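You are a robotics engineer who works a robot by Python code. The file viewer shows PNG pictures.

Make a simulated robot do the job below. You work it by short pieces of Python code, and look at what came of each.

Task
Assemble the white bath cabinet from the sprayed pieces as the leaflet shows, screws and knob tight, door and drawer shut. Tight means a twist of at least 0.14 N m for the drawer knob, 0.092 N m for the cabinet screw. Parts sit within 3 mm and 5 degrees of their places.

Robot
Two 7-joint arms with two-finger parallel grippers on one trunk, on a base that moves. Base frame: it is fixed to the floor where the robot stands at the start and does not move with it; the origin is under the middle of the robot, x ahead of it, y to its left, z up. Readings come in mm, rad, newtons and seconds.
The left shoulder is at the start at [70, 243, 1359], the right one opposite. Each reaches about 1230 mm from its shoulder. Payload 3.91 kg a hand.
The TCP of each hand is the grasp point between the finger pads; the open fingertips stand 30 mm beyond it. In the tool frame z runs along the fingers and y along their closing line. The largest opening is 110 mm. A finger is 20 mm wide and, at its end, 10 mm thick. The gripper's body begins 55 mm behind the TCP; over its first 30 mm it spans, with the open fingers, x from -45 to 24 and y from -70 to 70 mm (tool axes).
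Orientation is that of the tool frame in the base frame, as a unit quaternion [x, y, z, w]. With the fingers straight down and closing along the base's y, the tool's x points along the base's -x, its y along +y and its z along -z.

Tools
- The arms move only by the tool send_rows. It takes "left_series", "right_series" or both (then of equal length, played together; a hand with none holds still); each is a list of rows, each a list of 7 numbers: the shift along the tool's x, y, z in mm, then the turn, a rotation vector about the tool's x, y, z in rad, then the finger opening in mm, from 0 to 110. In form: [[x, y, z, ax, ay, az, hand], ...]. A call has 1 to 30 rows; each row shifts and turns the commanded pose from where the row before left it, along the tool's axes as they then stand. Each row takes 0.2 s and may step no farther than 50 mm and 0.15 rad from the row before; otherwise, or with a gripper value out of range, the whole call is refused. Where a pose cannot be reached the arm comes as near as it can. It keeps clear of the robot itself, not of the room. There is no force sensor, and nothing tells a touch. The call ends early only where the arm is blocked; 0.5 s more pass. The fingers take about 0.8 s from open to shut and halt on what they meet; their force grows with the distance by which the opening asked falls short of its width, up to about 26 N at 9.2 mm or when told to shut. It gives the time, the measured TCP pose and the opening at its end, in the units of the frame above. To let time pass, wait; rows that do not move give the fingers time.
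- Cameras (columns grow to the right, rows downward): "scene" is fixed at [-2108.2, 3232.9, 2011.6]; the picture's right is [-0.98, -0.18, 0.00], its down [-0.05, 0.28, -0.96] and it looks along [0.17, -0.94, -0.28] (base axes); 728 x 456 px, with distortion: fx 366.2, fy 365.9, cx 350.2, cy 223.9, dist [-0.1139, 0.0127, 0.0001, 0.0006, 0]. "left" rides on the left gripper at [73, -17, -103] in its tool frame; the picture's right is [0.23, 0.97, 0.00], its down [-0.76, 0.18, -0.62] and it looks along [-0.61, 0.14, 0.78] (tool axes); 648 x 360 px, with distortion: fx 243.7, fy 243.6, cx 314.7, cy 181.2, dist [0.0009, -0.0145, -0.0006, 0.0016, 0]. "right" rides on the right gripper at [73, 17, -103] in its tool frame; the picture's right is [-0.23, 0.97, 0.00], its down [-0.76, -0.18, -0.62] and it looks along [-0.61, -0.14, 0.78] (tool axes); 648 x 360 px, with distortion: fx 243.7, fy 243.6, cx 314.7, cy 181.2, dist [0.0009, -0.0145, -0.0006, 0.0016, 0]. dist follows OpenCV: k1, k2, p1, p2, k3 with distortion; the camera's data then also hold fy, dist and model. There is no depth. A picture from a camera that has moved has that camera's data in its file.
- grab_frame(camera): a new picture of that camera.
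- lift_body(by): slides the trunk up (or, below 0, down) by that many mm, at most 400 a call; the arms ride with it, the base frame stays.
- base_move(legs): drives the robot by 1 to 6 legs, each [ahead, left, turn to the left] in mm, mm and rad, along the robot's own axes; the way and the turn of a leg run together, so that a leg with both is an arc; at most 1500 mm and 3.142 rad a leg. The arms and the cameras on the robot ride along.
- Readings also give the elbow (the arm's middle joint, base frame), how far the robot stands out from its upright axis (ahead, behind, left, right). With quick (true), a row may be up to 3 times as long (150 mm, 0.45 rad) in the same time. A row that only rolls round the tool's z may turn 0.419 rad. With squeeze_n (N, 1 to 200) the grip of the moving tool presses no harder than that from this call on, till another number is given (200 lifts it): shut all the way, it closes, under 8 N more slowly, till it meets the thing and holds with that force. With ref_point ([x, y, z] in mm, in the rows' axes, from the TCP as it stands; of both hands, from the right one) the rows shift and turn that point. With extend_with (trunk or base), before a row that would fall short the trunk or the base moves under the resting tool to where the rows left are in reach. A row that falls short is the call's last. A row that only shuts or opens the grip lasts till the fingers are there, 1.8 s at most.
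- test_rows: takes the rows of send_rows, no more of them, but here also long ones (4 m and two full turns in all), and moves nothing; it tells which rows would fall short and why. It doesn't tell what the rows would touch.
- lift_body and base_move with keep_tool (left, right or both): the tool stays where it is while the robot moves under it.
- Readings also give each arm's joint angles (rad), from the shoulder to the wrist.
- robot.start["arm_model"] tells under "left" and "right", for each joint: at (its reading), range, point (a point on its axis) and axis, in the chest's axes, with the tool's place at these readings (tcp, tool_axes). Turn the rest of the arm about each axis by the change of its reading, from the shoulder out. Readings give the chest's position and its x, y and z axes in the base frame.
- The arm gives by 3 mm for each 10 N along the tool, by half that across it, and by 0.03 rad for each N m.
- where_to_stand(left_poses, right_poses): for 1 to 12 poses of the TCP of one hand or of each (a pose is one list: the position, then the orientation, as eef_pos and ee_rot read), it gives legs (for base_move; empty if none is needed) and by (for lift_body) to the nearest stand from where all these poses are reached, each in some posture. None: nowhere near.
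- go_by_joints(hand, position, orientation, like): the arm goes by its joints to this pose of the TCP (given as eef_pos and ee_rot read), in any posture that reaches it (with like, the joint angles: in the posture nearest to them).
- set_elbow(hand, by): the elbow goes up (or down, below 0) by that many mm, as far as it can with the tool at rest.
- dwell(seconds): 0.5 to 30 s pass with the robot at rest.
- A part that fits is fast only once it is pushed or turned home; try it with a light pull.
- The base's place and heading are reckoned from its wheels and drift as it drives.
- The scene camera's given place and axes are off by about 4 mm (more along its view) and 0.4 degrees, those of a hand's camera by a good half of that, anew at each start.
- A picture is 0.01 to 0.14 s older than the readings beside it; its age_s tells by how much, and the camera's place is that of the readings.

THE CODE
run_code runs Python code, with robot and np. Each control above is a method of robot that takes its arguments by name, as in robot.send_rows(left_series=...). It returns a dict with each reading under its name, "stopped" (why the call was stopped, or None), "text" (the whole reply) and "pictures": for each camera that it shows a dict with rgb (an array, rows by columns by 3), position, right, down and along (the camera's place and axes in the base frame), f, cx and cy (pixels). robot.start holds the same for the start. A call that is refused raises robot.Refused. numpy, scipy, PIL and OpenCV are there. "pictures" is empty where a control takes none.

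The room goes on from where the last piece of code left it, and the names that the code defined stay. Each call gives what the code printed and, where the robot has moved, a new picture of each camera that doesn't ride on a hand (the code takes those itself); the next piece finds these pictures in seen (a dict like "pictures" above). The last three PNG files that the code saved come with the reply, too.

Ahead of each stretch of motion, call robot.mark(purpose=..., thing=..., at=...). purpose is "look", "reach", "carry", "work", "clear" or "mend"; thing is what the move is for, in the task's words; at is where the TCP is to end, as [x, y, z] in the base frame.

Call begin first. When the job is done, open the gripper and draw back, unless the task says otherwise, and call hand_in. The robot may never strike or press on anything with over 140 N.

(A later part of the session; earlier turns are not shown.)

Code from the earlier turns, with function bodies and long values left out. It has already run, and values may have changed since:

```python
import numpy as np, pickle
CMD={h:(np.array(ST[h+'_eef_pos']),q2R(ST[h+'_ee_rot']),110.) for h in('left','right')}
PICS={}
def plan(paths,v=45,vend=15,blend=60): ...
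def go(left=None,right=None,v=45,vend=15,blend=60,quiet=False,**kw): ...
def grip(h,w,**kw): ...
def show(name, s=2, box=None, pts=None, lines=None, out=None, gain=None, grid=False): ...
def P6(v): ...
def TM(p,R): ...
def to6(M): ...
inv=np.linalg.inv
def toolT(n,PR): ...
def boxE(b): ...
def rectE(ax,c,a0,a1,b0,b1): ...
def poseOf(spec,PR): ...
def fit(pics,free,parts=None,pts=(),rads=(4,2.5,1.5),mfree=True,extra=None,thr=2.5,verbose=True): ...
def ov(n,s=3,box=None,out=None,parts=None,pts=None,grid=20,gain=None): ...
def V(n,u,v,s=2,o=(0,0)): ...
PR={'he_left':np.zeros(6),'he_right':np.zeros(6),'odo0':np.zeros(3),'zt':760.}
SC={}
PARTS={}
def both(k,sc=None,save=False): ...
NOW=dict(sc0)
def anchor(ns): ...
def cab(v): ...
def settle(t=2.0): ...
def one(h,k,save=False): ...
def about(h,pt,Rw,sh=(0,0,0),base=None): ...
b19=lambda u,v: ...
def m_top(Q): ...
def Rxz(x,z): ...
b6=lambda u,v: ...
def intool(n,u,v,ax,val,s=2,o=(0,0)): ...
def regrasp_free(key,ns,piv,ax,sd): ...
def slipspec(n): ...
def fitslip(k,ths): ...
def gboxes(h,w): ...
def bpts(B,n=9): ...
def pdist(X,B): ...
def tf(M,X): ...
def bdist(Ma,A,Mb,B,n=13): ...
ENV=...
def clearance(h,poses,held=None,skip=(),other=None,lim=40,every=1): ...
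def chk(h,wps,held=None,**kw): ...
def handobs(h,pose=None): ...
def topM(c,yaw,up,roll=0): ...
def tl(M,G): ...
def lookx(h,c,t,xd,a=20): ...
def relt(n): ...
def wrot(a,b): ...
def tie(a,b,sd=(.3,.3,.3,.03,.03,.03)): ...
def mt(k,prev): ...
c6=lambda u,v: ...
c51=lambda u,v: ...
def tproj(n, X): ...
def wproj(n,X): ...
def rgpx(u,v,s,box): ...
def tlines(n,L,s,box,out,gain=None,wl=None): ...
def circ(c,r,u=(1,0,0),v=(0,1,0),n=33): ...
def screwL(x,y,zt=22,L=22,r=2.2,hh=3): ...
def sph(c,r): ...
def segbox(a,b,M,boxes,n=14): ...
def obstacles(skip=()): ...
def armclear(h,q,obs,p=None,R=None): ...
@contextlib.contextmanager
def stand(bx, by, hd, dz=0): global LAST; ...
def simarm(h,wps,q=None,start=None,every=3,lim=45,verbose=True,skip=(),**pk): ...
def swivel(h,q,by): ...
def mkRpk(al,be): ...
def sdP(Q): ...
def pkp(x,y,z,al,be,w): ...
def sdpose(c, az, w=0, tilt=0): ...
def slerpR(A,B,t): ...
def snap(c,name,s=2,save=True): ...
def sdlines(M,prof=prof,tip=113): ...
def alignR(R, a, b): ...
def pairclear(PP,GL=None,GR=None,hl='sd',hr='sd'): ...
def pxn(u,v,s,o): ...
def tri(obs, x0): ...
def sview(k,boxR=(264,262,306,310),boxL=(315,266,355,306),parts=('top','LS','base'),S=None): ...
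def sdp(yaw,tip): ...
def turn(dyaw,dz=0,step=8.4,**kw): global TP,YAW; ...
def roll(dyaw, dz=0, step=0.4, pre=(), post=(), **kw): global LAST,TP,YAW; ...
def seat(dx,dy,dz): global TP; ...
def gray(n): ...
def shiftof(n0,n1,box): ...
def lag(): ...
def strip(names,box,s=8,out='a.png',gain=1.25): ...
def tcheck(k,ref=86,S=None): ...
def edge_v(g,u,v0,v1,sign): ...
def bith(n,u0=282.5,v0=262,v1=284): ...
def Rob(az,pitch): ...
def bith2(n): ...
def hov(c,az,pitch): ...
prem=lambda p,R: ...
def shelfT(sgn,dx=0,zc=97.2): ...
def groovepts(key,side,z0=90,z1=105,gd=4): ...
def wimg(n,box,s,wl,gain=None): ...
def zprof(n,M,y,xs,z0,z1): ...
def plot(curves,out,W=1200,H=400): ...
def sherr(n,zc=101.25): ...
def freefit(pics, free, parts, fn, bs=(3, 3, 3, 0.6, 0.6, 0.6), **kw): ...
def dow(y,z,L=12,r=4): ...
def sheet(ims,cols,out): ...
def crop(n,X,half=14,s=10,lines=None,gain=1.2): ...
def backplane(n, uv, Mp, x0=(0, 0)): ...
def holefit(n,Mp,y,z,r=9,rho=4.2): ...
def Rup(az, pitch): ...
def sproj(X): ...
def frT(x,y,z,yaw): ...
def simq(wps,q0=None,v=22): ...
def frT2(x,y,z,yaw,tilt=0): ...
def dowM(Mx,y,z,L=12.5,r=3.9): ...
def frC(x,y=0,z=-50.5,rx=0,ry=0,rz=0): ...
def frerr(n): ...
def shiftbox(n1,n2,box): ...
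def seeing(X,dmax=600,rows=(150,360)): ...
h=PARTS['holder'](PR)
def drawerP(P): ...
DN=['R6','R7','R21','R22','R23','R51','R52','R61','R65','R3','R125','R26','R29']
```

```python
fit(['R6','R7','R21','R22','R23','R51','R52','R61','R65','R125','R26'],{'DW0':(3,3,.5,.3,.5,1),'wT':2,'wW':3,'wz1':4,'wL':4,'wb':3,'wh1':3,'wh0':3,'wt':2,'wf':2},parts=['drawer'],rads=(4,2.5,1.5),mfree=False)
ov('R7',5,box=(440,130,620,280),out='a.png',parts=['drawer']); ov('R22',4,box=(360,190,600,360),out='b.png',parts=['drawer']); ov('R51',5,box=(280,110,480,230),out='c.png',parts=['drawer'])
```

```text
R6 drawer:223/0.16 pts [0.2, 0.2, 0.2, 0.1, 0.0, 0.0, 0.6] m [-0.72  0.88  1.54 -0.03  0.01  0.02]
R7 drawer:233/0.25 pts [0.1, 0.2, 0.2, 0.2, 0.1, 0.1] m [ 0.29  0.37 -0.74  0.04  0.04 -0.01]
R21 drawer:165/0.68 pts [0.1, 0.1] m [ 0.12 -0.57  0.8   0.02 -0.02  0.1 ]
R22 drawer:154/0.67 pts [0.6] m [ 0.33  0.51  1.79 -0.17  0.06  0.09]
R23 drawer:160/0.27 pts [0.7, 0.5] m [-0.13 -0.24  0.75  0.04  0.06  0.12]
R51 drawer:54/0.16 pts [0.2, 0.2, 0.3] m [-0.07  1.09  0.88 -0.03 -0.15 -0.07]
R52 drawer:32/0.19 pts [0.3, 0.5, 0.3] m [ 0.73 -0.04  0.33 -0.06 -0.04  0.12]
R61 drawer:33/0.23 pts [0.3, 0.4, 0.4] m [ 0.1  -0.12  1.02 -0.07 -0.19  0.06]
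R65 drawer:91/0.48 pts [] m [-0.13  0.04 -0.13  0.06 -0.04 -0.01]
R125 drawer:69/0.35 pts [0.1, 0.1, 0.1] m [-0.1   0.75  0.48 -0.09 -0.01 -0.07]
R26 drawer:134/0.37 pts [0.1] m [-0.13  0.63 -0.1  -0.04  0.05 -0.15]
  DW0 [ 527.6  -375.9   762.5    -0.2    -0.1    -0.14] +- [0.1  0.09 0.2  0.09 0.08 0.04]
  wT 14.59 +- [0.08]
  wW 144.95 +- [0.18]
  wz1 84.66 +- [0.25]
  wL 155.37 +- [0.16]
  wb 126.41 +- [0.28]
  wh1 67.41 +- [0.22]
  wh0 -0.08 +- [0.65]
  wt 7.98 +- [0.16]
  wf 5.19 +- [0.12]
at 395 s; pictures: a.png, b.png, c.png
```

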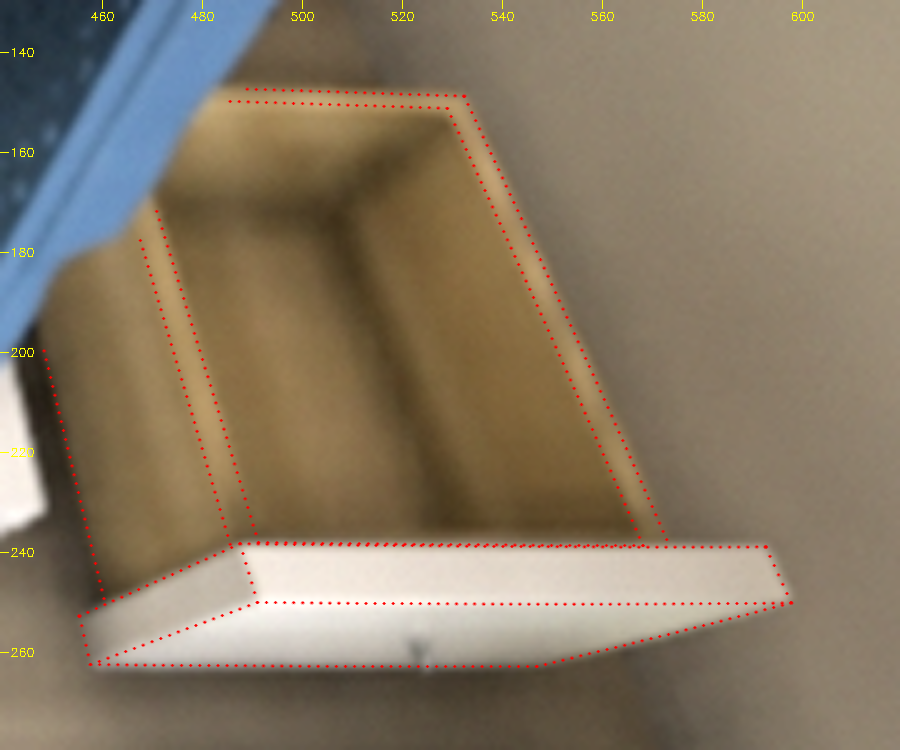

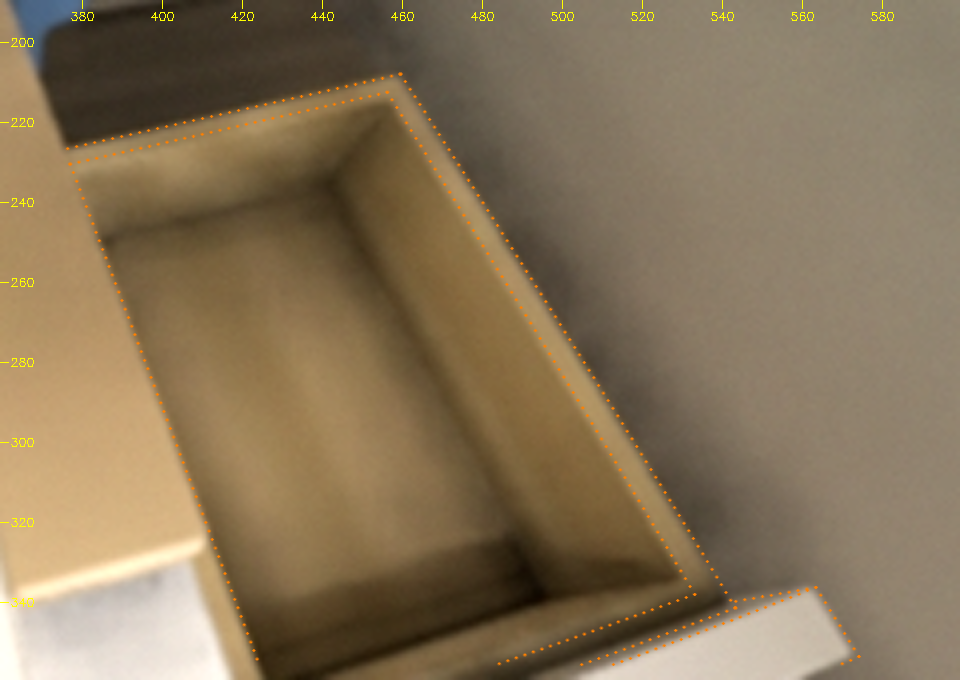

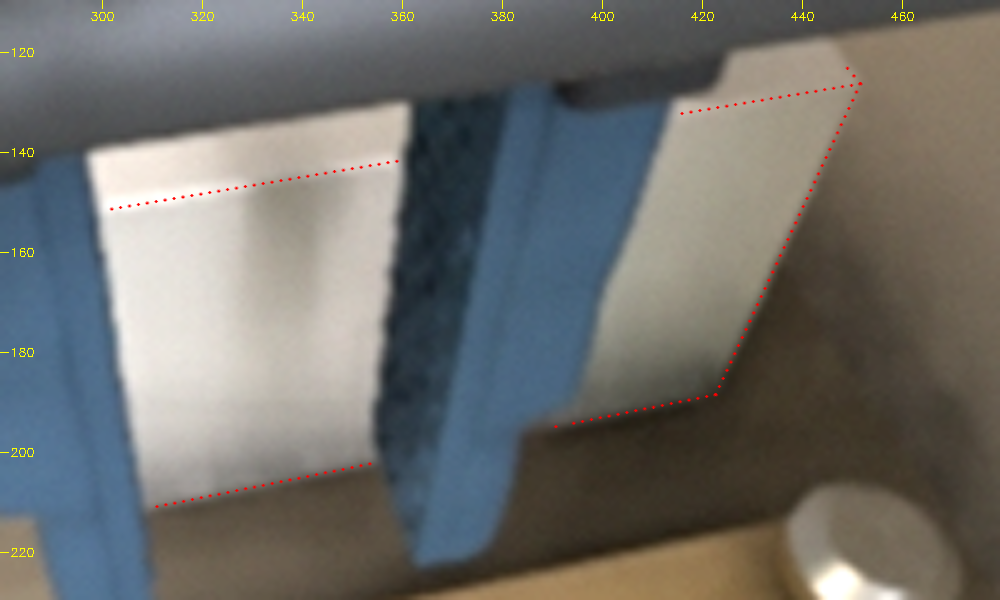

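```python
PR['wf']=8.0
PR['cFR']=np.array([-0.4,0,-50.5,0,0,0.])
NOWb=dict(NOW); NOW['frame']=('on','base0','cFR')
ENV['wall']=(np.eye(4),[[-600,1200,-600,-497,0,2000]])
p,R,w=CMD['right']
print(p,PR['base0'])
DWp=P6(PR['DW0'])
for nm,sg,yo in [('cam+y',1,-18),('cam-y',-1,18)]:
    Rd=Rxz(np.array([0,sg,0.]),np.array([0,0,-1.]))
    g=tf(DWp,np.array([[-3.3,yo,64]]))[0]
    wps=[(p+np.array([-55,0,14]),R,60),(np.array([440,-200,975.]),slerpR(R,Rd,0.5),55),(np.array([490,g[1]+25,935.]),Rd,50),(g+[0,0,70],Rd,50),(g,Rd,50)]
    print(nm,g)
    q,P=simarm('right',wps,every=4,skip=('frame','drawer'))
    clearance('right',P[2:],lim=45)
    Gd=inv(TM(g,Rd))@DWp
    def dwT(x,y,z):
        Tt=P6(np.array([x,y,z,0,0,0.]))@inv(Gd); return (Tt[:3,3],Tt[:3,:3],23)
    wps2=[dwT(527,-376,810),dwT(420,-350,880),dwT(355,-230,925),dwT(360,-172.6,927),dwT(490,-172.6,924)]
    q2,P2=simarm('right',wps2,q=q,start=(g,Rd,23),every=4,skip=('frame','drawer'))
    clearance('right',P2,held=('drawer',Gd),skip=('drawer',),lim=30)
```

```text
[533.325 -91.457 949.065] [547.252 -72.946 813.915  -0.084  -0.04    0.24 ]
cam+y [ 524.145 -393.677  826.553]
0 [516. -91. 953.] [ 1.05  1.25 -1.96  1.89 -0.8  -0.86 -0.86] 0.0 [  86. -346. 1364.]
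4 [ 461. -140.  968.] [ 1.16  1.44 -2.02  1.94 -0.78 -0.42 -1.17] 0.0 [   8. -373. 1419.]
8 [ 444. -202.  973.] [ 1.76  1.47 -2.56  1.87  0.75 -0.14 -2.99] 15.4 [  -1. -378. 1460.]
12 [ 467. -292.  953.] [ 1.64  1.33 -2.56  1.68  0.46 -0.16 -2.99] 118.0 [  69. -363. 1456.]
16 [ 514. -386.  906.] [ 1.6   1.13 -2.5   1.24 -1.18  0.74 -1.65] 0.0 [ 170. -324. 1454.]
19 [ 524. -394.  827.] [ 1.38  1.03 -2.4   1.05 -1.04  0.68 -1.78] 0.0 [ 208. -295. 1392.]
right n 20 ikerr 162.1 margin 0.01 arm clear {'wall': (44, 6)}
right 18 {('fingers', 'table'): (np.float64(35.6), 17), ('fingers', 'holder'): (np.float64(25.5), 17), ('fingers', 'drawer'): (np.float64(13.6), 17), ('body', 'RS'): (np.float64(21.5), 13), ('body', 'frame'): (np.float64(-3.1), 13), ('body', 'drawer'): (np.float64(36.2), 17), ('body', 'top'): (np.float64(11.8), 13), ('fingers', 'frame'): (np.float64(25.4), 9), ('fingers', 'RS'): (np.float64(42.7), 9)}
0 [ 524. -394.  844.] [ 1.42  1.05 -2.42  1.09 -1.06  0.7  -1.76] 0.0 [ 202. -302. 1406.]
4 [ 413. -350.  947.] [ 1.81  1.38 -2.56  1.58 -1.53  0.82 -1.42] 0.0 [  45. -370. 1475.]
8 [ 362. -199.  991.] [ 1.88  1.48 -2.53  1.97 -1.83  0.97 -1.03] 0.0 [  -5. -378. 1469.]
12 [ 487. -191.  988.] [ 1.79  1.22 -2.46  1.74 -1.62  0.89 -1.08] 0.0 [ 130. -343. 1494.]
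right n 13 ikerr 0.0 margin 0.01 arm clear {'wall': (41, 7)}
right 13 {('fingers', 'frame'): (np.float64(12.0), 12), ('body', 'frame'): (np.float64(12.5), 12), ('body', 'top'): (np.float64(12.5), 12), ('drawer', 'DV'): (np.float64(9.0), 9), ('drawer', 'RS'): (np.float64(0.1), 5), ('drawer', 'shelf'): (np.float64(0.5), 5), ('drawer', 'frame'): (np.float64(-7.8), 5), ('drawer', 'top'): (np.float64(21.1), 9), ('drawer', 'table'): (np.float64(18.9), 0)}
cam-y [ 524.232 -357.677  826.429]
0 [516. -91. 953.] [ 1.05  1.25 -1.96  1.89 -0.8  -0.86 -0.86] 0.0 [  86. -346. 1364.]
4 [ 461. -139.  968.] [ 1.09  1.38 -1.95  2.02 -0.37 -0.86 -0.89] 0.0 [  34. -366. 1400.]
8 [ 444. -200.  973.] [ 1.19  1.44 -1.93  2.    0.28 -0.82 -1.01] 0.0 [   8. -374. 1426.]
12 [ 467. -272.  953.] [ 1.26  1.4  -1.9   1.76  1.   -0.84 -1.23] 0.0 [  35. -369. 1425.]
16 [ 514. -350.  906.] [ 1.2   1.24 -1.85  1.32  1.6  -0.94 -1.5 ] 0.0 [ 110. -343. 1391.]
19 [ 524. -358.  826.] [ 1.09  1.13 -1.85  1.14  1.68 -0.84 -1.58] 0.0 [ 150. -316. 1346.]
right n 20 ikerr 0.0 margin 0.49 arm clear {'top': (38, 18)}
right 18 {('fingers', 'table'): (np.float64(35.4), 17), ('fingers', 'holder'): (np.float64(25.5), 17), ('fingers', 'drawer'): (np.float64(13.6), 17), ('body', 'wall'): (np.float64(42.3), 17), ('body', 'frame'): (np.float64(-4.6), 12), ('body', 'top'): (np.float64(5.2), 13), ('body', 'drawer'): (np.float64(36.3), 17), ('body', 'RS'): (np.float64(17.1), 12), ('fingers', 'frame'): (np.float64(19.6), 11), ('fingers', 'RS'): (np.float64(38.4), 11), ('fingers', 'top'): (np.float64(40.0), 12), ('fingers', 'shelf'): (np.float64(43.5), 10), ('fingers', 'DV'): (np.float64(40.0), 0)}
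0 [ 524. -358.  844.] [ 1.12  1.15 -1.85  1.17  1.67 -0.86 -1.57] 0.0 [ 143. -322. 1356.]
4 [ 413. -314.  947.] [ 1.22  1.44 -1.85  1.65  1.46 -0.95 -1.34] 0.0 [  12. -374. 1430.]
8 [ 362. -163.  991.] [ 1.23  1.48 -1.84  2.01  1.25 -1.05 -0.97] 0.0 [  -8. -377. 1440.]
12 [ 487. -155.  988.] [ 1.27  1.29 -1.8   1.79  1.36 -1.09 -1.03] 0.0 [  92. -353. 1414.]
right n 13 ikerr 0.0 margin 0.5 arm clear {'top': (39, 0), 'wall': (42, 7)}
right 13 {('fingers', 'frame'): (np.float64(11.9), 12), ('body', 'frame'): (np.float64(12.7), 12), ('body', 'top'): (np.float64(12.6), 12), ('drawer', 'DV'): (np.float64(9.0), 9), ('drawer', 'RS'): (np.float64(0.1), 5), ('drawer', 'shelf'): (np.float64(0.5), 5), ('drawer', 'frame'): (np.float64(-7.8), 5), ('drawer', 'top'): (np.float64(21.1), 9), ('drawer', 'table'): (np.float64(18.9), 0)}
at 395 s; pictures: none, as the robot has not moved
```

```python
Rd=Rxz(np.array([0,-1,0.]),np.array([0,0,-1.]))
g=tf(DWp,np.array([[-3.3,18,64]]))[0]
p,R,w=CMD['right']
wps=[(p+np.array([-52,0,14]),R,56),(np.array([425,-205,975.]),slerpR(R,Rd,0.5),52),(np.array([455,-345,950.]),slerpR(R,Rd,0.92),50),(g+[-3,0,85],Rd,50),(g+[0,0,62],Rd,50)]
q,P=simarm('right',wps,every=100,skip=('frame','drawer'))
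clearance('right',P[2:],lim=45)
robot.mark(purpose='clear',thing='front frame',at=[481,-91,963])
grip('right',56)
robot.mark(purpose='reach',thing='drawer',at=[round(float(x)) for x in g])
go(right=wps,v=42,vend=10,blend=50)
settle(1.5)
both(131)
ov('R131',2,out='a.png'); ov('L131',4,box=(170,190,480,360),out='b.png')
```

```text
0 [516. -91. 954.] [ 1.05  1.25 -1.96  1.89 -0.8  -0.86 -0.86] 0.0 [  86. -346. 1364.]
17 [ 524. -358.  888.] [ 1.18  1.2  -1.85  1.25  1.63 -0.92 -1.54] 0.0 [ 125. -335. 1380.]
right n 18 ikerr 0.0 margin 0.48 arm clear {}
right 16 {('fingers', 'drawer'): (np.float64(17.7), 15), ('body', 'wall'): (np.float64(42.3), 15), ('body', 'frame'): (np.float64(15.2), 12), ('body', 'top'): (np.float64(27.5), 12), ('body', 'RS'): (np.float64(38.7), 12), ('fingers', 'frame'): (np.float64(23.6), 0), ('fingers', 'DV'): (np.float64(40.1), 0)}
right pos [533.1 -94.2 948.8] err [-0.2 -2.7 -0.3] rot err deg [0.22 0.13 0.06] w 55.9 j [1.052, 1.246, -1.955, 1.868, -0.81, -0.845, -0.836] elb [88.4, -332.9, 1367.2]
t 395.5 stopped None trunk [-928.0, 12.0] base [-141.7, 409.8, -0.02]
right pos [ 523.3 -361.9  885.9] err [-0.9 -4.2 -2.5] rot err deg [ 0.24 -0.08  0.  ] w 50.1 j [1.18, 1.218, -1.854, 1.26, 1.644, -0.901, -1.552] elb [119.1, -330.8, 1388.1]
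t 400.6 stopped None trunk [-928.0, 12.0] base [-141.7, 409.8, -0.02]
at 401 s; pictures: scene, a.png, b.png
```

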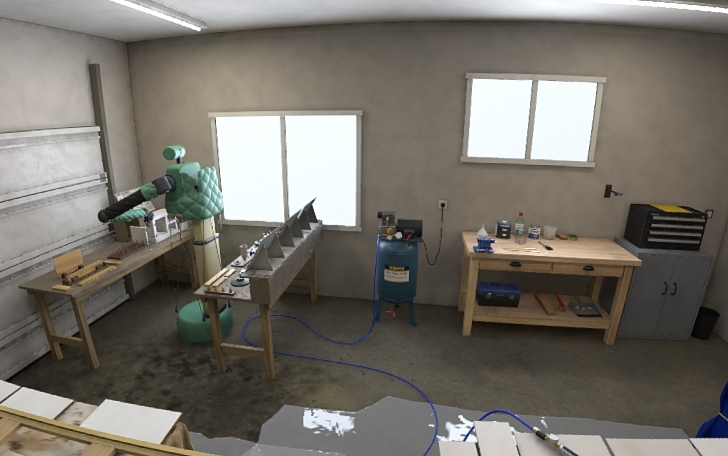

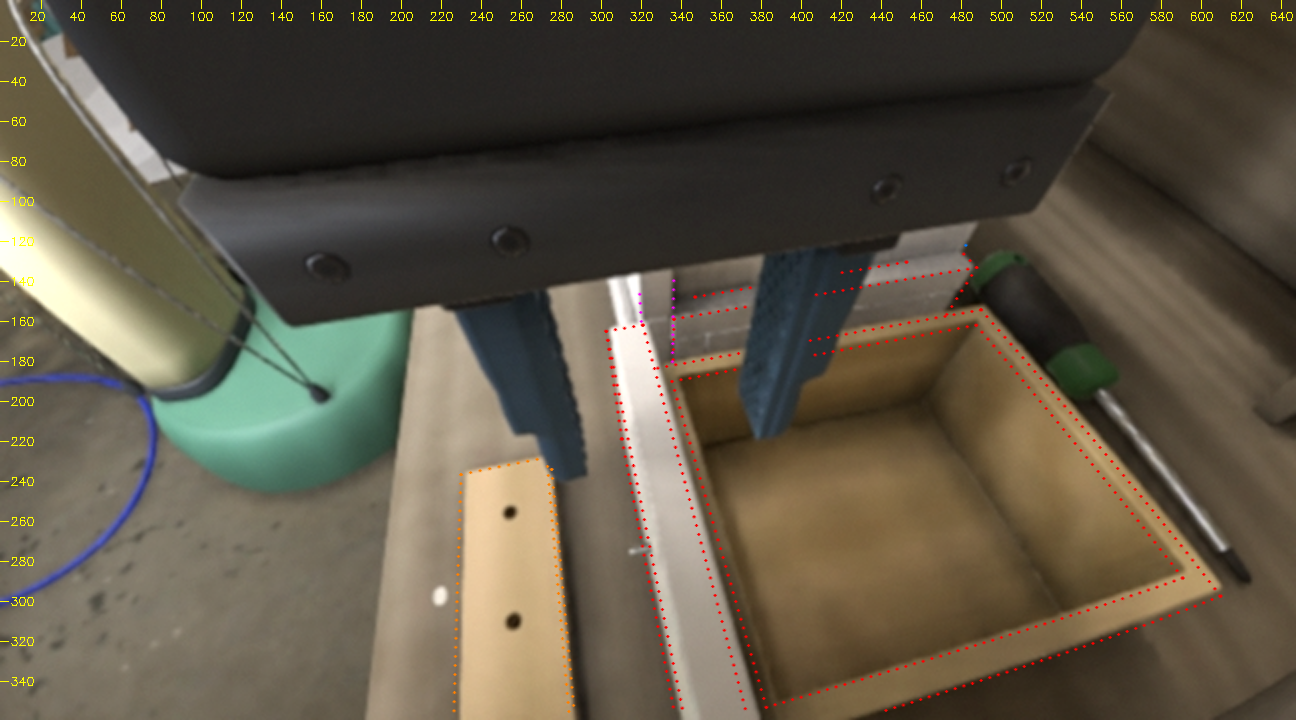

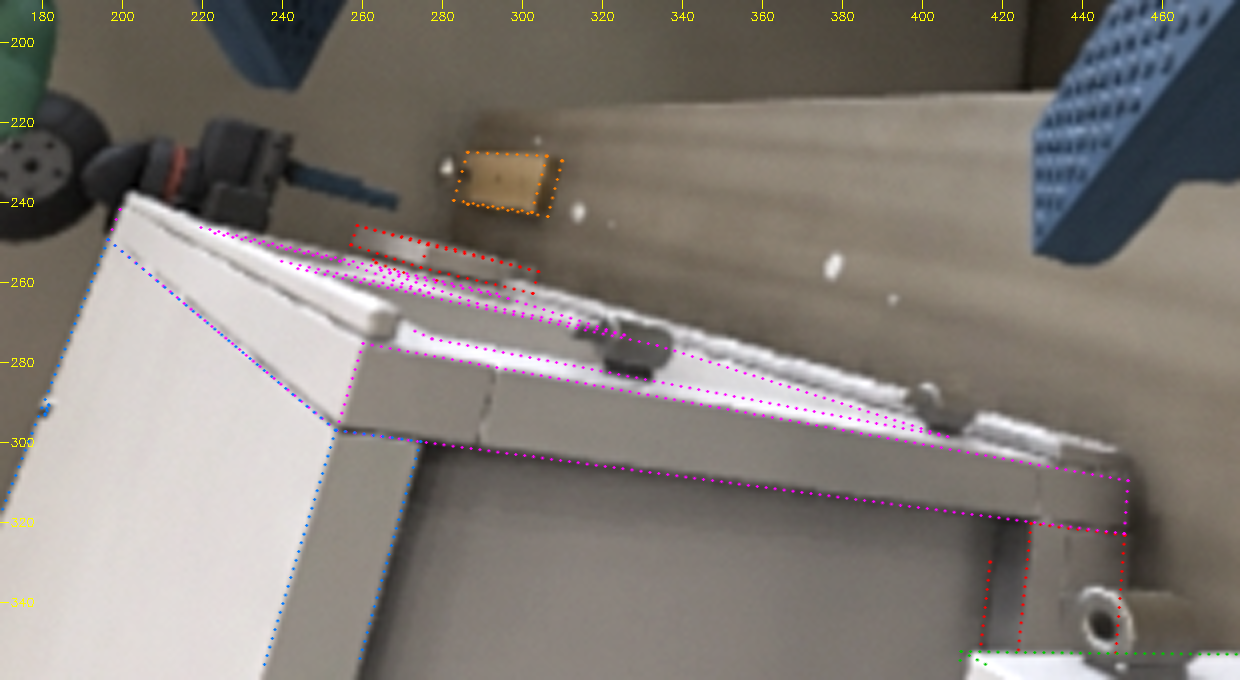

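```python
fit(['R131','L131'],{'base0':(1.5,1.,.1,.05,.05,.3),'DW0':(1.5,1.5,.5,.3,.3,.5),'wb':1,'wL':1,'wt':1},parts=['drawer','holder','base','frame','top','LS'],rads=(5,3,2,1.5))
show('R131',6,box=(290,150,450,360),out='b.png',gain=1.3)
ov('R131',4,box=(290,130,620,360),out='a.png')
anchor(['R131'])
```

```text
R131 base:49/0.50 frame:15/0.48 holder:79/0.18 drawer:423/0.23 pts [0.2] m [0.83 2.07 0.02 0.07 0.01 0.18]
L131 base:27/0.71 frame:280/0.39 top:85/0.09 holder:23/0.14 drawer:33/0.22 pts [0.1, 0.2, 0.3] m [-0.22 -0.01  0.58 -0.11  0.17  0.05]
  base0 [546.14 -72.59 813.92  -0.07   0.    -0.06] +- [0.21 0.28 0.1  0.04 0.05 0.04]
  DW0 [ 527.59 -375.83  763.18    0.06    0.      0.17] +- [0.17 0.27 0.35 0.19 0.12 0.09]
  wb 127.3 +- [0.37]
  wL 156.01 +- [0.5]
  wt 8.05 +- [0.12]
right true-cmd [-1.9  -1.05 -1.8 ] [ 0.33 -0.15  0.07]
at 401 s; pictures: b.png, a.png
```

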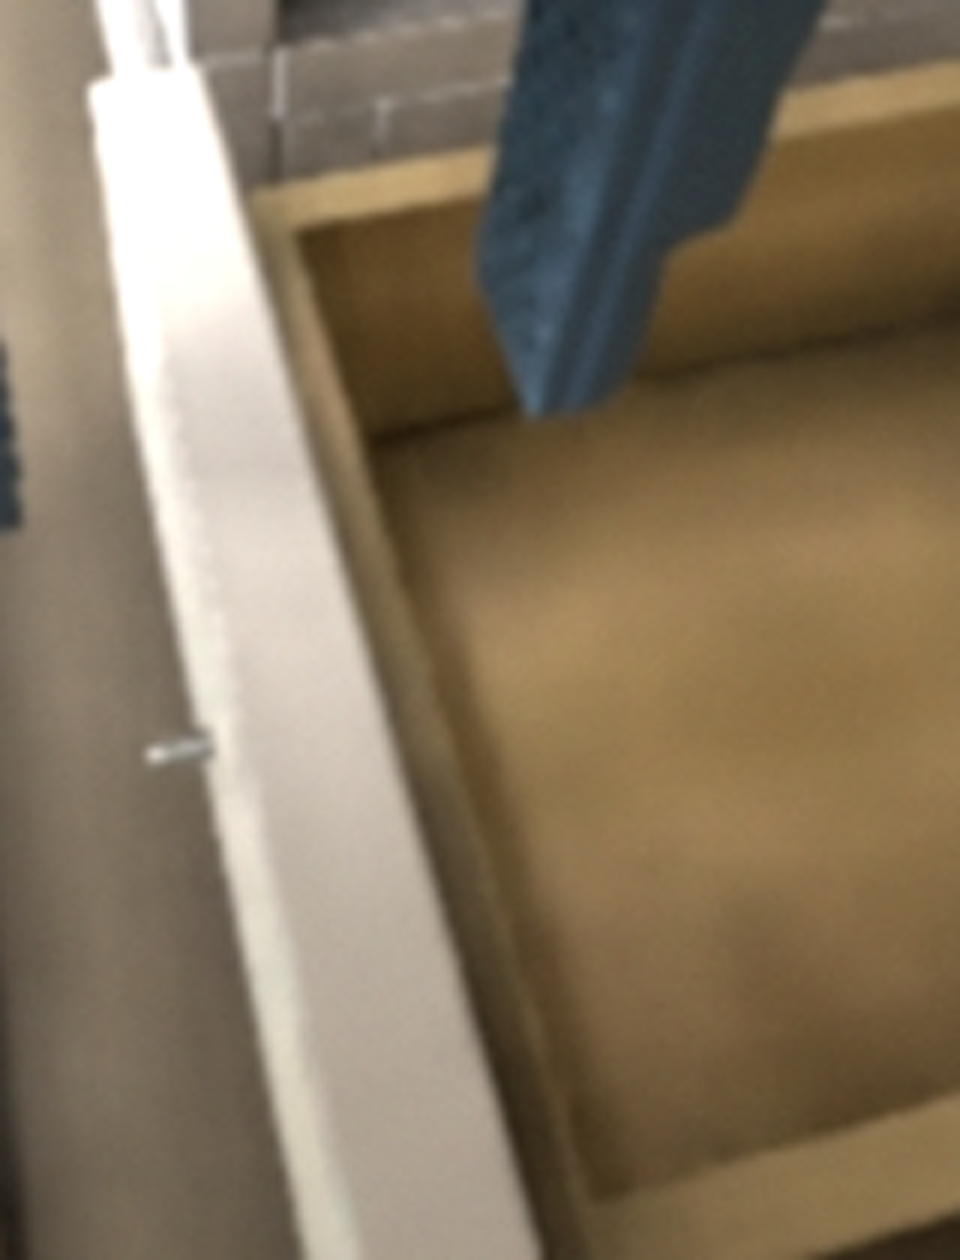

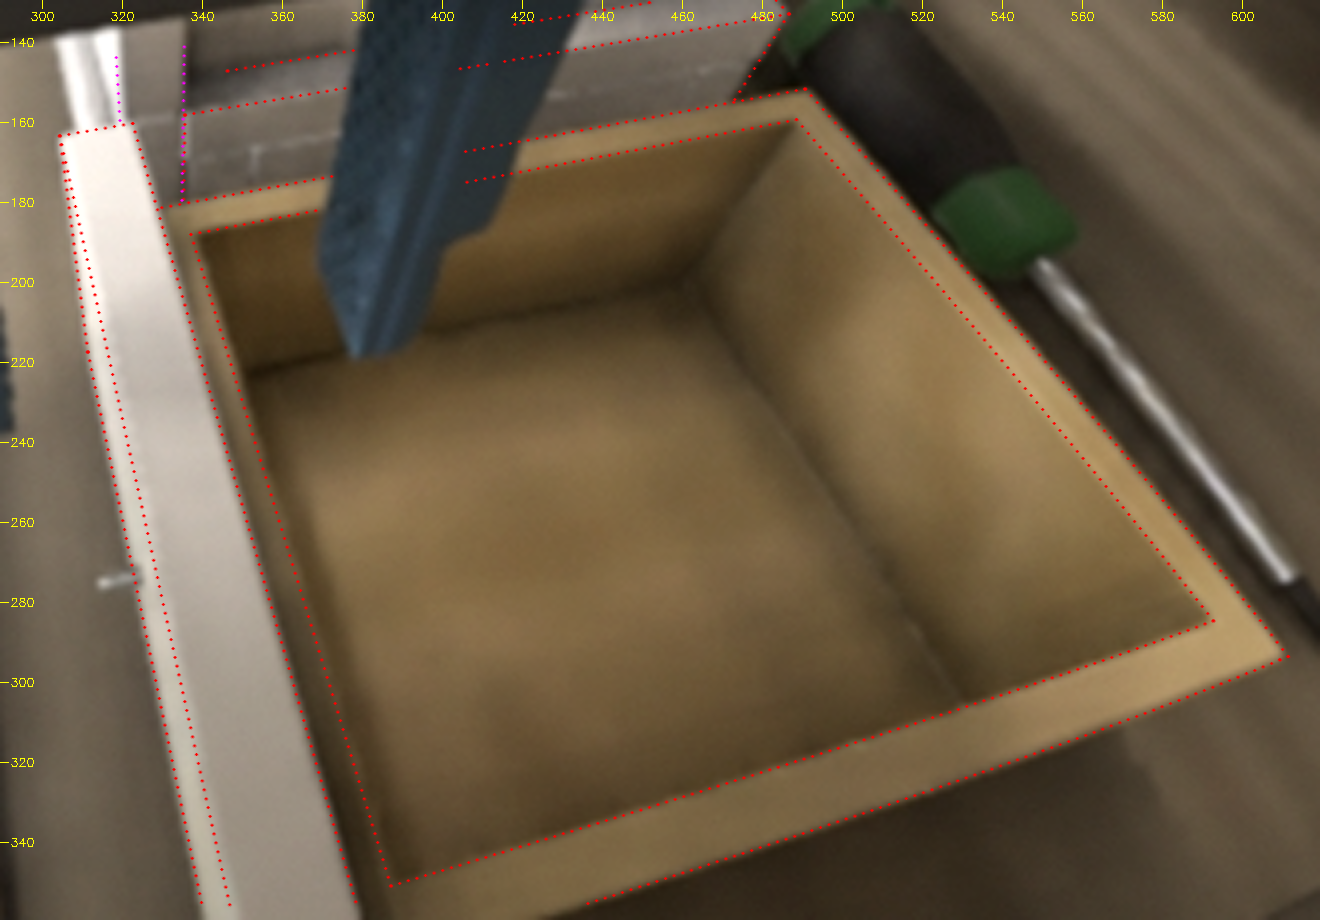

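```python
DWp=P6(PR['DW0'])
st=tri([('R131',(314.5,275.4),(1,1)),('R7',(524,262.5),(1,1)),('R6',(460,260.5),(1,1))],[504,-377,804])
print(st, tf(inv(DWp),st[0][None])[0])
Tg=DWp@TM(np.array([-3.9,18.5,64.]),Rd)
robot.mark(purpose='reach',thing='drawer',at=[round(float(x)) for x in Tg[:3,3]])
go(right=[(Tg[:3,3]+[0,0,35],Tg[:3,:3],46),(Tg[:3,3],Tg[:3,:3],40)],v=22,vend=6,blend=15,quiet=True)
grip('right',0)
settle(1.0)
one('right',132)
ov('R132',2,out='a.png')
```

```text
(array([ 505.238, -375.642,  804.729]), array([ 0.3, -0. ,  0.3,  0.4, -0.3,  0. ])) [-22.348   0.302  41.55 ]
right pos [ 526.4 -361.5  828.7] err [ 2.8 -4.1  1.5] rot err deg [-0.23 -0.   -0.01] w 23.3 j [1.101, 1.141, -1.861, 1.155, 1.681, -0.829, -1.585] elb [144.1, -309.7, 1358.1]
t 403.0 stopped None trunk [-928.0, 12.0] base [-141.7, 409.8, -0.02]
at 403 s; pictures: scene, a.png
```

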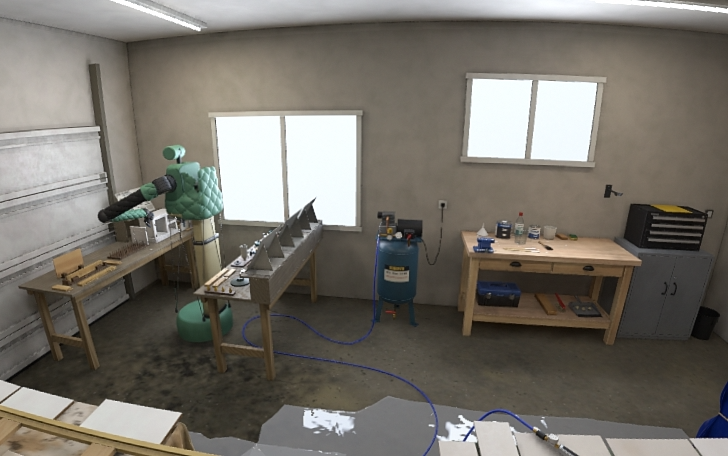

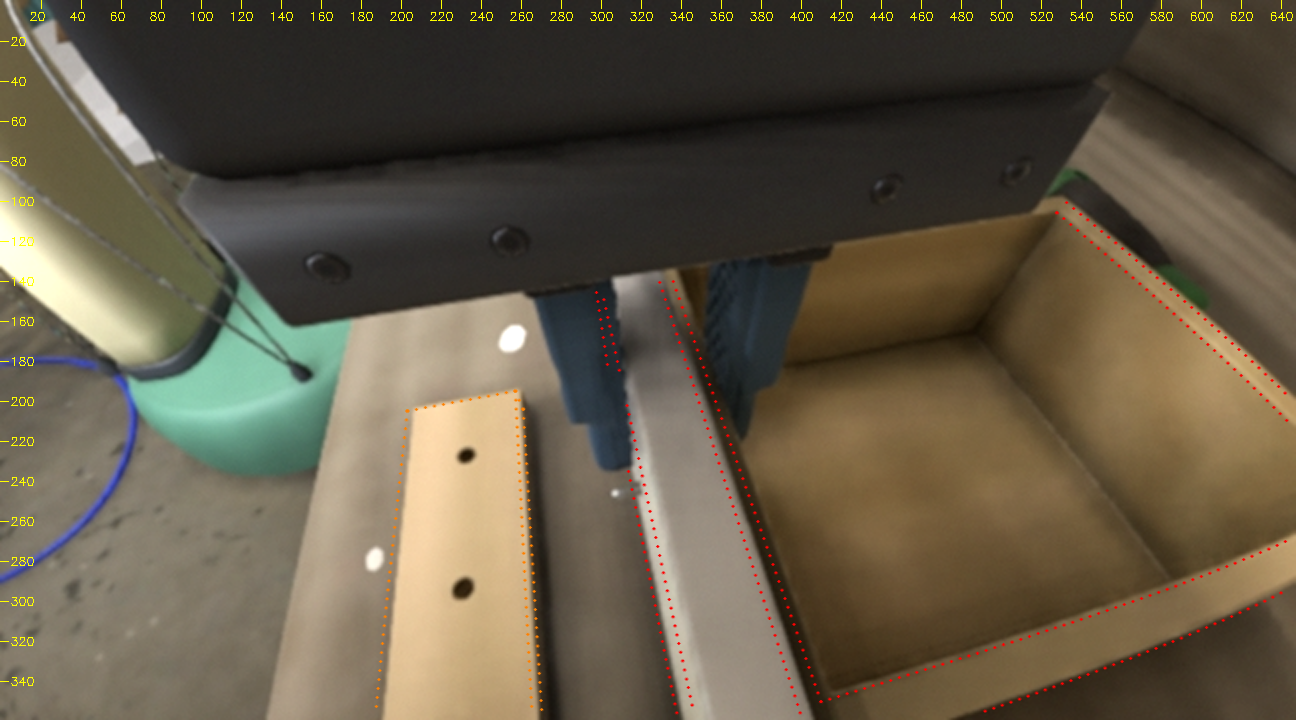

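```python
fit(['R132'],{'DW0':(1.,1.,.5,.3,.3,.5)},parts=['drawer','holder'],rads=(5,3,2,1.5))
PR['gDW']=np.array(to6(inv(toolT('R132',PR))@P6(PR['DW0'])))
print(np.round(inv(P6(PR['gDW'])),3))
NOW['drawer']=('held','right','gDW')
anchor(['R132'])
ycd=(PR['fs1']-PR['fo'])/2; print('opening centre',ycd,PR['fs1'],-PR['fo'],PR['fm1']-50.5,PR['fz1']-50.5)
def dwT(x,y,z):
    Tt=P6(np.array([x,y,z,0,0,0.]))@inv(P6(PR['gDW'])); return (Tt[:3,3],Tt[:3,:3],0)
def dwC(x,y=None,z=113.,rz=0,ry=0):
    Tt=cab([0,0,0,0,0,0])@P6(np.array([x,ycd if y is None else y,z,0,ry,rz],float))@inv(P6(PR['gDW'])); return (Tt[:3,3],Tt[:3,:3],0)
wR=[dwT(526,-377,800),dwT(490,-380,845),dwT(385,-378,900),dwT(342,-310,922),dwT(342,-200,929),dwC(-188)]
q2,P2=simarm('right',wR,every=4,skip=('drawer',))
P=plan({'right':wR},v=15,vend=15,blend=40)['right']
clearance('right',[(a,b,23) for a,b,c in P],held=('drawer',P6(PR['gDW'])),skip=('drawer',),lim=35)
```

```text
R132 holder:120/0.26 drawer:345/0.39 pts [0.3, 0.4] m [ 0.11  2.    0.22 -0.06  0.05 -0.11]
  DW0 [ 526.95 -375.36  763.23   -0.01    0.16    0.2 ] +- [0.17 0.32 0.34 0.19 0.13 0.12]
[[ 0.002 -1.     0.002 -3.357]
 [-1.    -0.002 -0.003 19.052]
 [ 0.003 -0.002 -1.    65.157]
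 [ 0.     0.     0.     1.   ]]
right true-cmd [0.07 1.11 1.19] [-0.26  0.06  0.12]
opening centre -100.09010321996348 -34.61983790864108 -165.5603685312859 106.74783913201637 188.86110460692117
0 [ 523. -357.  845.] [ 1.12  1.15 -1.86  1.17  1.67 -0.86 -1.57] 0.0 [ 144. -322. 1360.]
4 [ 410. -359.  950.] [ 1.22  1.45 -1.86  1.57  1.51 -0.94 -1.44] 0.0 [   7. -375. 1436.]
8 [ 339. -229.  991.] [ 1.23  1.57 -1.85  1.96  1.29 -1.01 -1.11] 0.0 [ -50. -382. 1457.]
11 [ 355. -153.  992.] [ 1.23  1.48 -1.85  2.04  1.22 -1.05 -0.93] 0.0 [  -9. -378. 1442.]
right n 12 ikerr 0.0 margin 0.48 arm clear {'frame': (35, 0), 'top': (37, 0), 'wall': (40, 7)}
right 30 {('drawer', 'DV'): (np.float64(32.7), 29), ('drawer', 'RS'): (np.float64(32.9), 29), ('drawer', 'shelf'): (np.float64(32.6), 29), ('drawer', 'frame'): (np.float64(13.4), 17), ('drawer', 'table'): (np.float64(7.6), 0)}
at 403 s; pictures: none, as the robot has not moved
```

```python
wR=[dwT(525,-376,800),dwT(488,-382,848),dwT(375,-382,900),dwT(338,-315,922),dwT(342,-200,929),dwC(-186)]
robot.mark(purpose='carry',thing='drawer',at=[round(float(x)) for x in dwC(-56)[0]])
go(right=wR,v=36,vend=8,blend=40)
settle(1.5)
both(133)
ov('R133',2,out='a.png'); ov('L133',4,box=(170,120,420,330),out='b.png')
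```

```text
right pos [ 359.7 -156.9  990.8] err [ 3.  -3.7 -1.4] rot err deg [-0.07  0.09  0.12] w 23.3 j [1.152, 1.503, -1.763, 2.042, 1.223, -1.051, -0.949] elb [-15.3, -369.6, 1445.2]
t 407.1 stopped None trunk [-924.0, 16.0] base [-141.7, 409.8, -0.02]
at 407 s; pictures: scene, a.png, b.png
```

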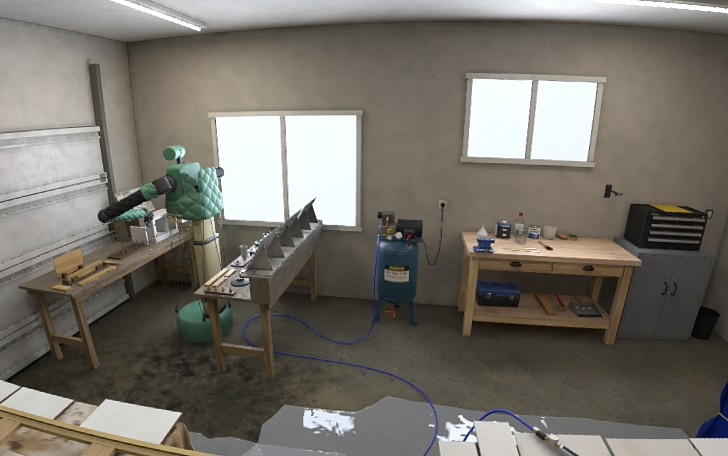

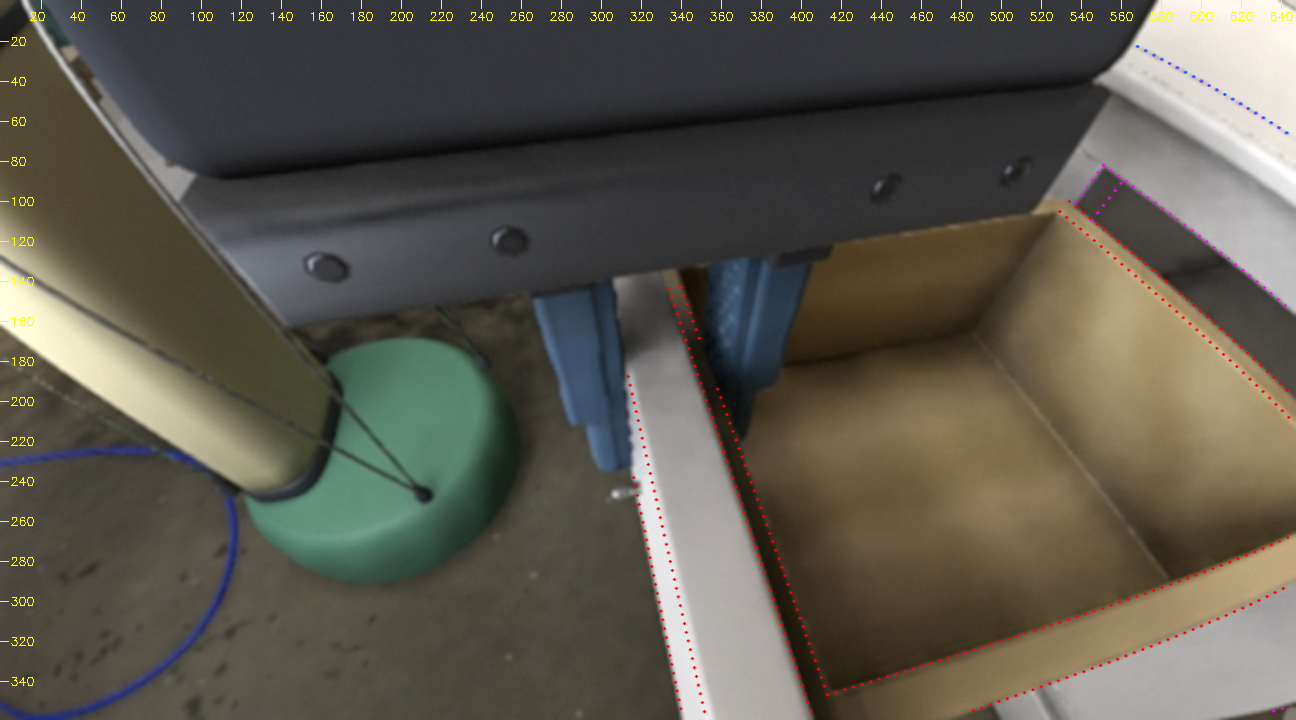

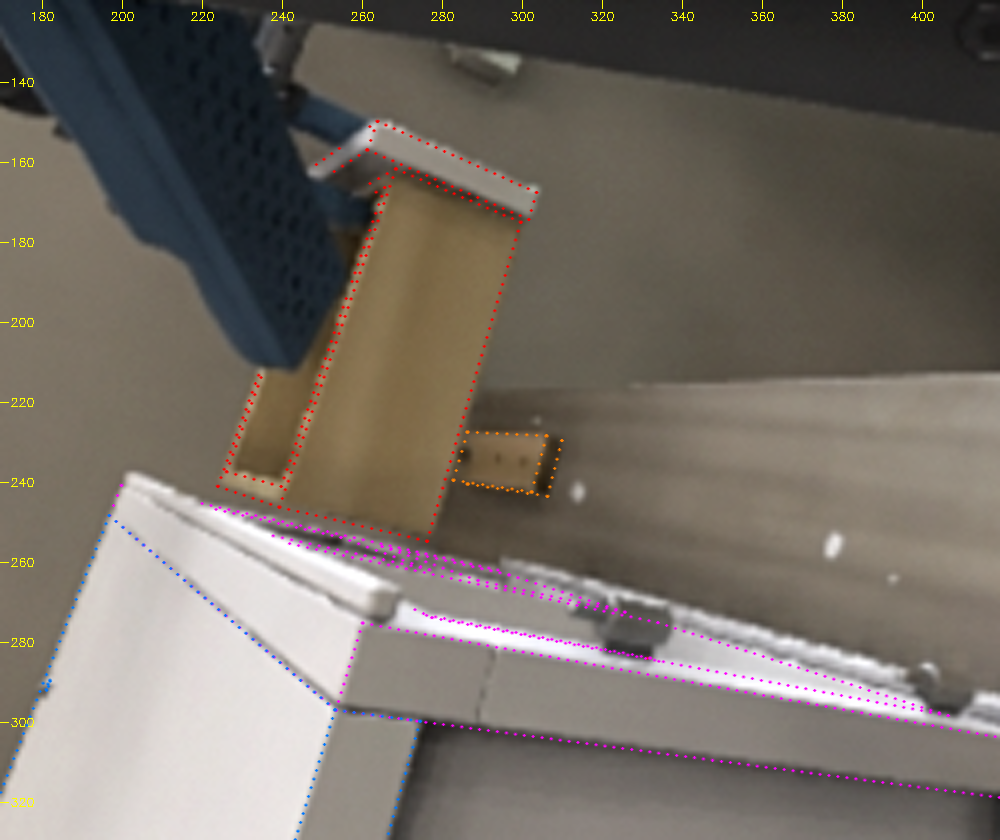

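```python
fit(['R133','L133'],{'gDW':(.7,.7,.7,.7,.7,.7)},parts=['drawer','holder','base','frame','top','LS'],rads=(4,2.5,1.5))
def dwerr(n):
    Mx=inv(cab([0,0,0,0,0,0]))@poseOf(SC[n]['drawer'],PR)
    print(n,'drawer in cab',np.round(to6(Mx)-[0,ycd,0,0,0,0],2))
    print('  rear bottom',np.round(tf(Mx,np.array([[PR['wL'],s*PR['wb']/2,0] for s in (1,-1)])),2).tolist(),'opening',round(PR['fs1'],1),round(-PR['fo'],1))
dwerr('R133')
ov('R133',8,box=(510,60,648,200),out='a.png',gain=1.3); ov('R133',8,box=(480,260,648,360),out='b.png',gain=1.3)
```

```text
R133 frame:62/0.58 top:22/0.41 drawer:316/0.20 pts [] m [ 0.02  0.83 -0.08  0.06  0.27  0.04]
L133 base:26/0.69 frame:275/0.40 top:84/0.10 holder:21/0.15 drawer:127/0.41 pts [0.1, 0.1, 0.2] m [-0.19 -0.02  0.87 -0.14  0.13  0.11]
  gDW [  19.04   -2.99   65.16 -127.39  127.31   -0.15] +- [0.18 0.11 0.18 0.14 0.1  0.19]
R133 drawer in cab [-184.69   -0.26  111.73   -0.55    0.06    0.06]
  rear bottom [[-28.75, -36.53, 110.95], [-28.62, -163.83, 112.18]] opening -34.6 -165.6
at 407 s; pictures: a.png, b.png
```

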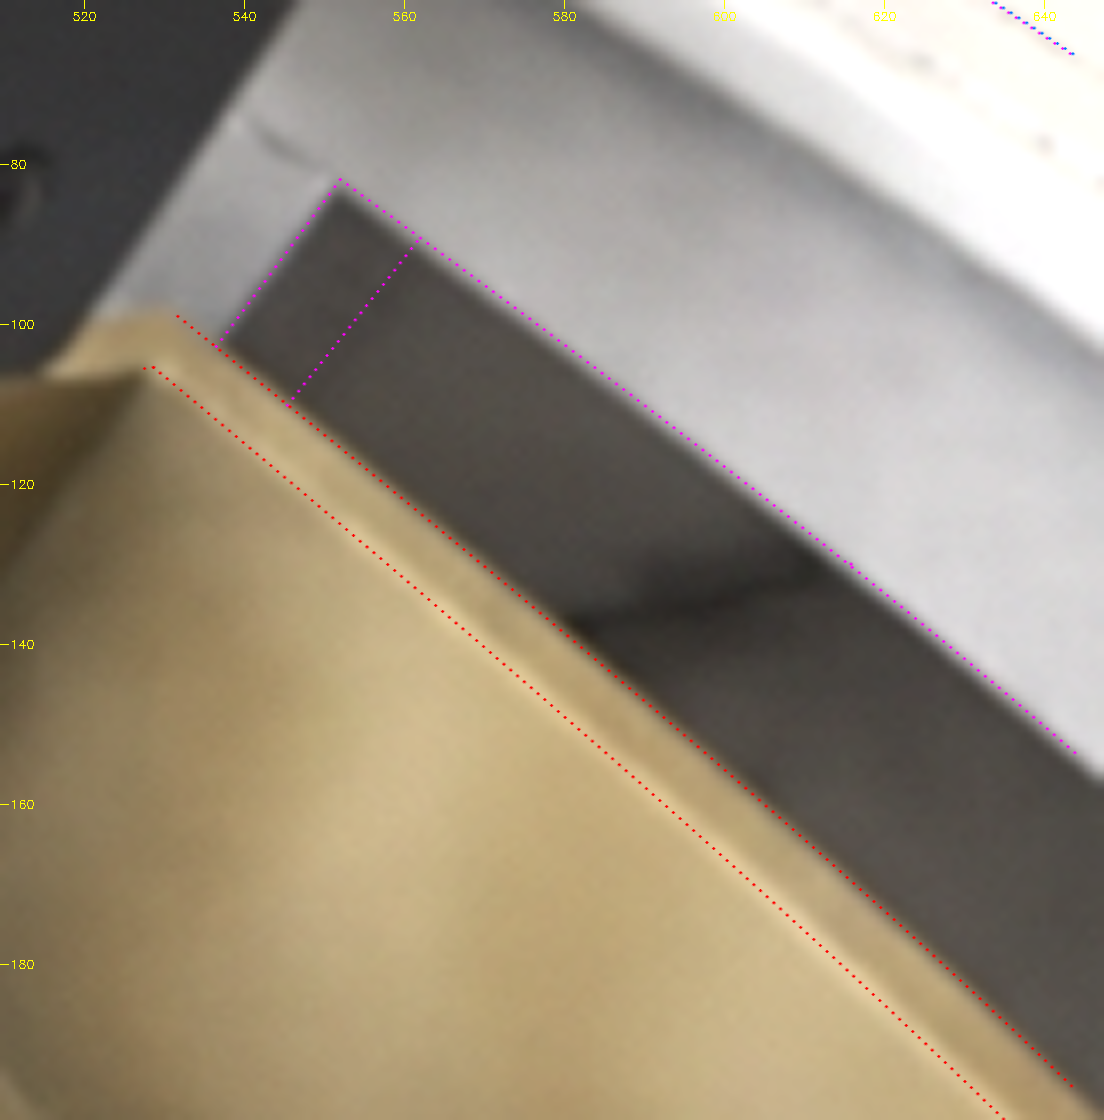

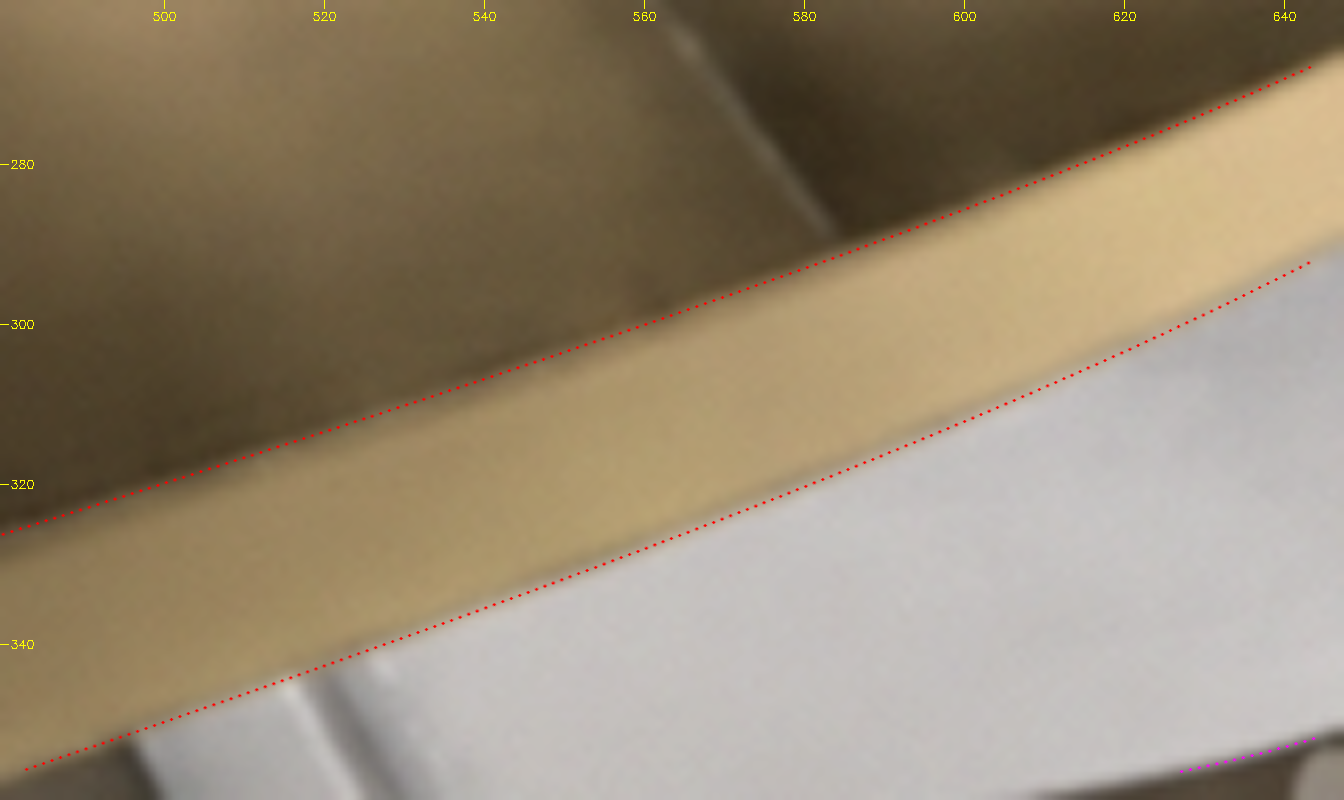

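```python
anchor(['R133'])
robot.mark(purpose='carry',thing='drawer',at=[round(float(x)) for x in dwC(-56)[0]])
go(right=[dwC(-179,z=112.5),dwC(-160,z=112.5)],v=8,vend=5,blend=4)
settle(1.0)
both(134)
fit(['R134','L134'],{'gDW':(.3,.3,.3,.3,.3,.3)},parts=['drawer','holder','base','frame','top','LS'],rads=(4,2.5,1.5))
dwerr('R134')
print(shiftbox('L133','L134',(310,266,342,290)),shiftbox('L133','L134',(192,234,215,252)),shiftbox('L133','L134',(436,333,472,354)))
ov('R134',3,box=(330,0,648,360),out='a.png',gain=1.2)
```

```text
right true-cmd [ 1.55  0.35 -1.46] [-0.37  0.01 -0.  ]
right pos [ 383.5 -157.2  990.4] err [ 0.6 -4.  -1.3] rot err deg [ 0.32 -0.1  -0.3 ] w 23.3 j [1.157, 1.471, -1.744, 2.0, 1.257, -1.054, -0.969] elb [-3.6, -365.9, 1439.3]
t 408.6 stopped None trunk [-924.0, 16.0] base [-141.7, 409.7, -0.02]
R134 frame:32/0.07 top:30/0.18 drawer:302/0.18 pts [] m [-2.77  1.1  -0.07 -0.06 -0.1  -0.02]
L134 base:25/0.70 frame:235/0.43 top:85/0.11 holder:21/0.15 drawer:107/0.48 pts [0.1, 0.2, 0.2] m [-0.05 -0.11  0.75 -0.13  0.13  0.1 ]
  gDW [  18.92   -3.03   64.89 -127.28  127.24   -0.16] +- [0.14 0.1  0.16 0.13 0.09 0.15]
R134 drawer in cab [-159.13    3.21  112.72    0.53   -0.08   -0.11]
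  rear bottom [[-2.99, -33.54, 113.52], [-3.24, -160.84, 112.34]] opening -34.6 -165.6
(0.12, 0.06, 0.99) (-0.14, 0.03, 0.997) (0.26, 0.09, 0.986)
at 409 s; pictures: scene, a.png
```

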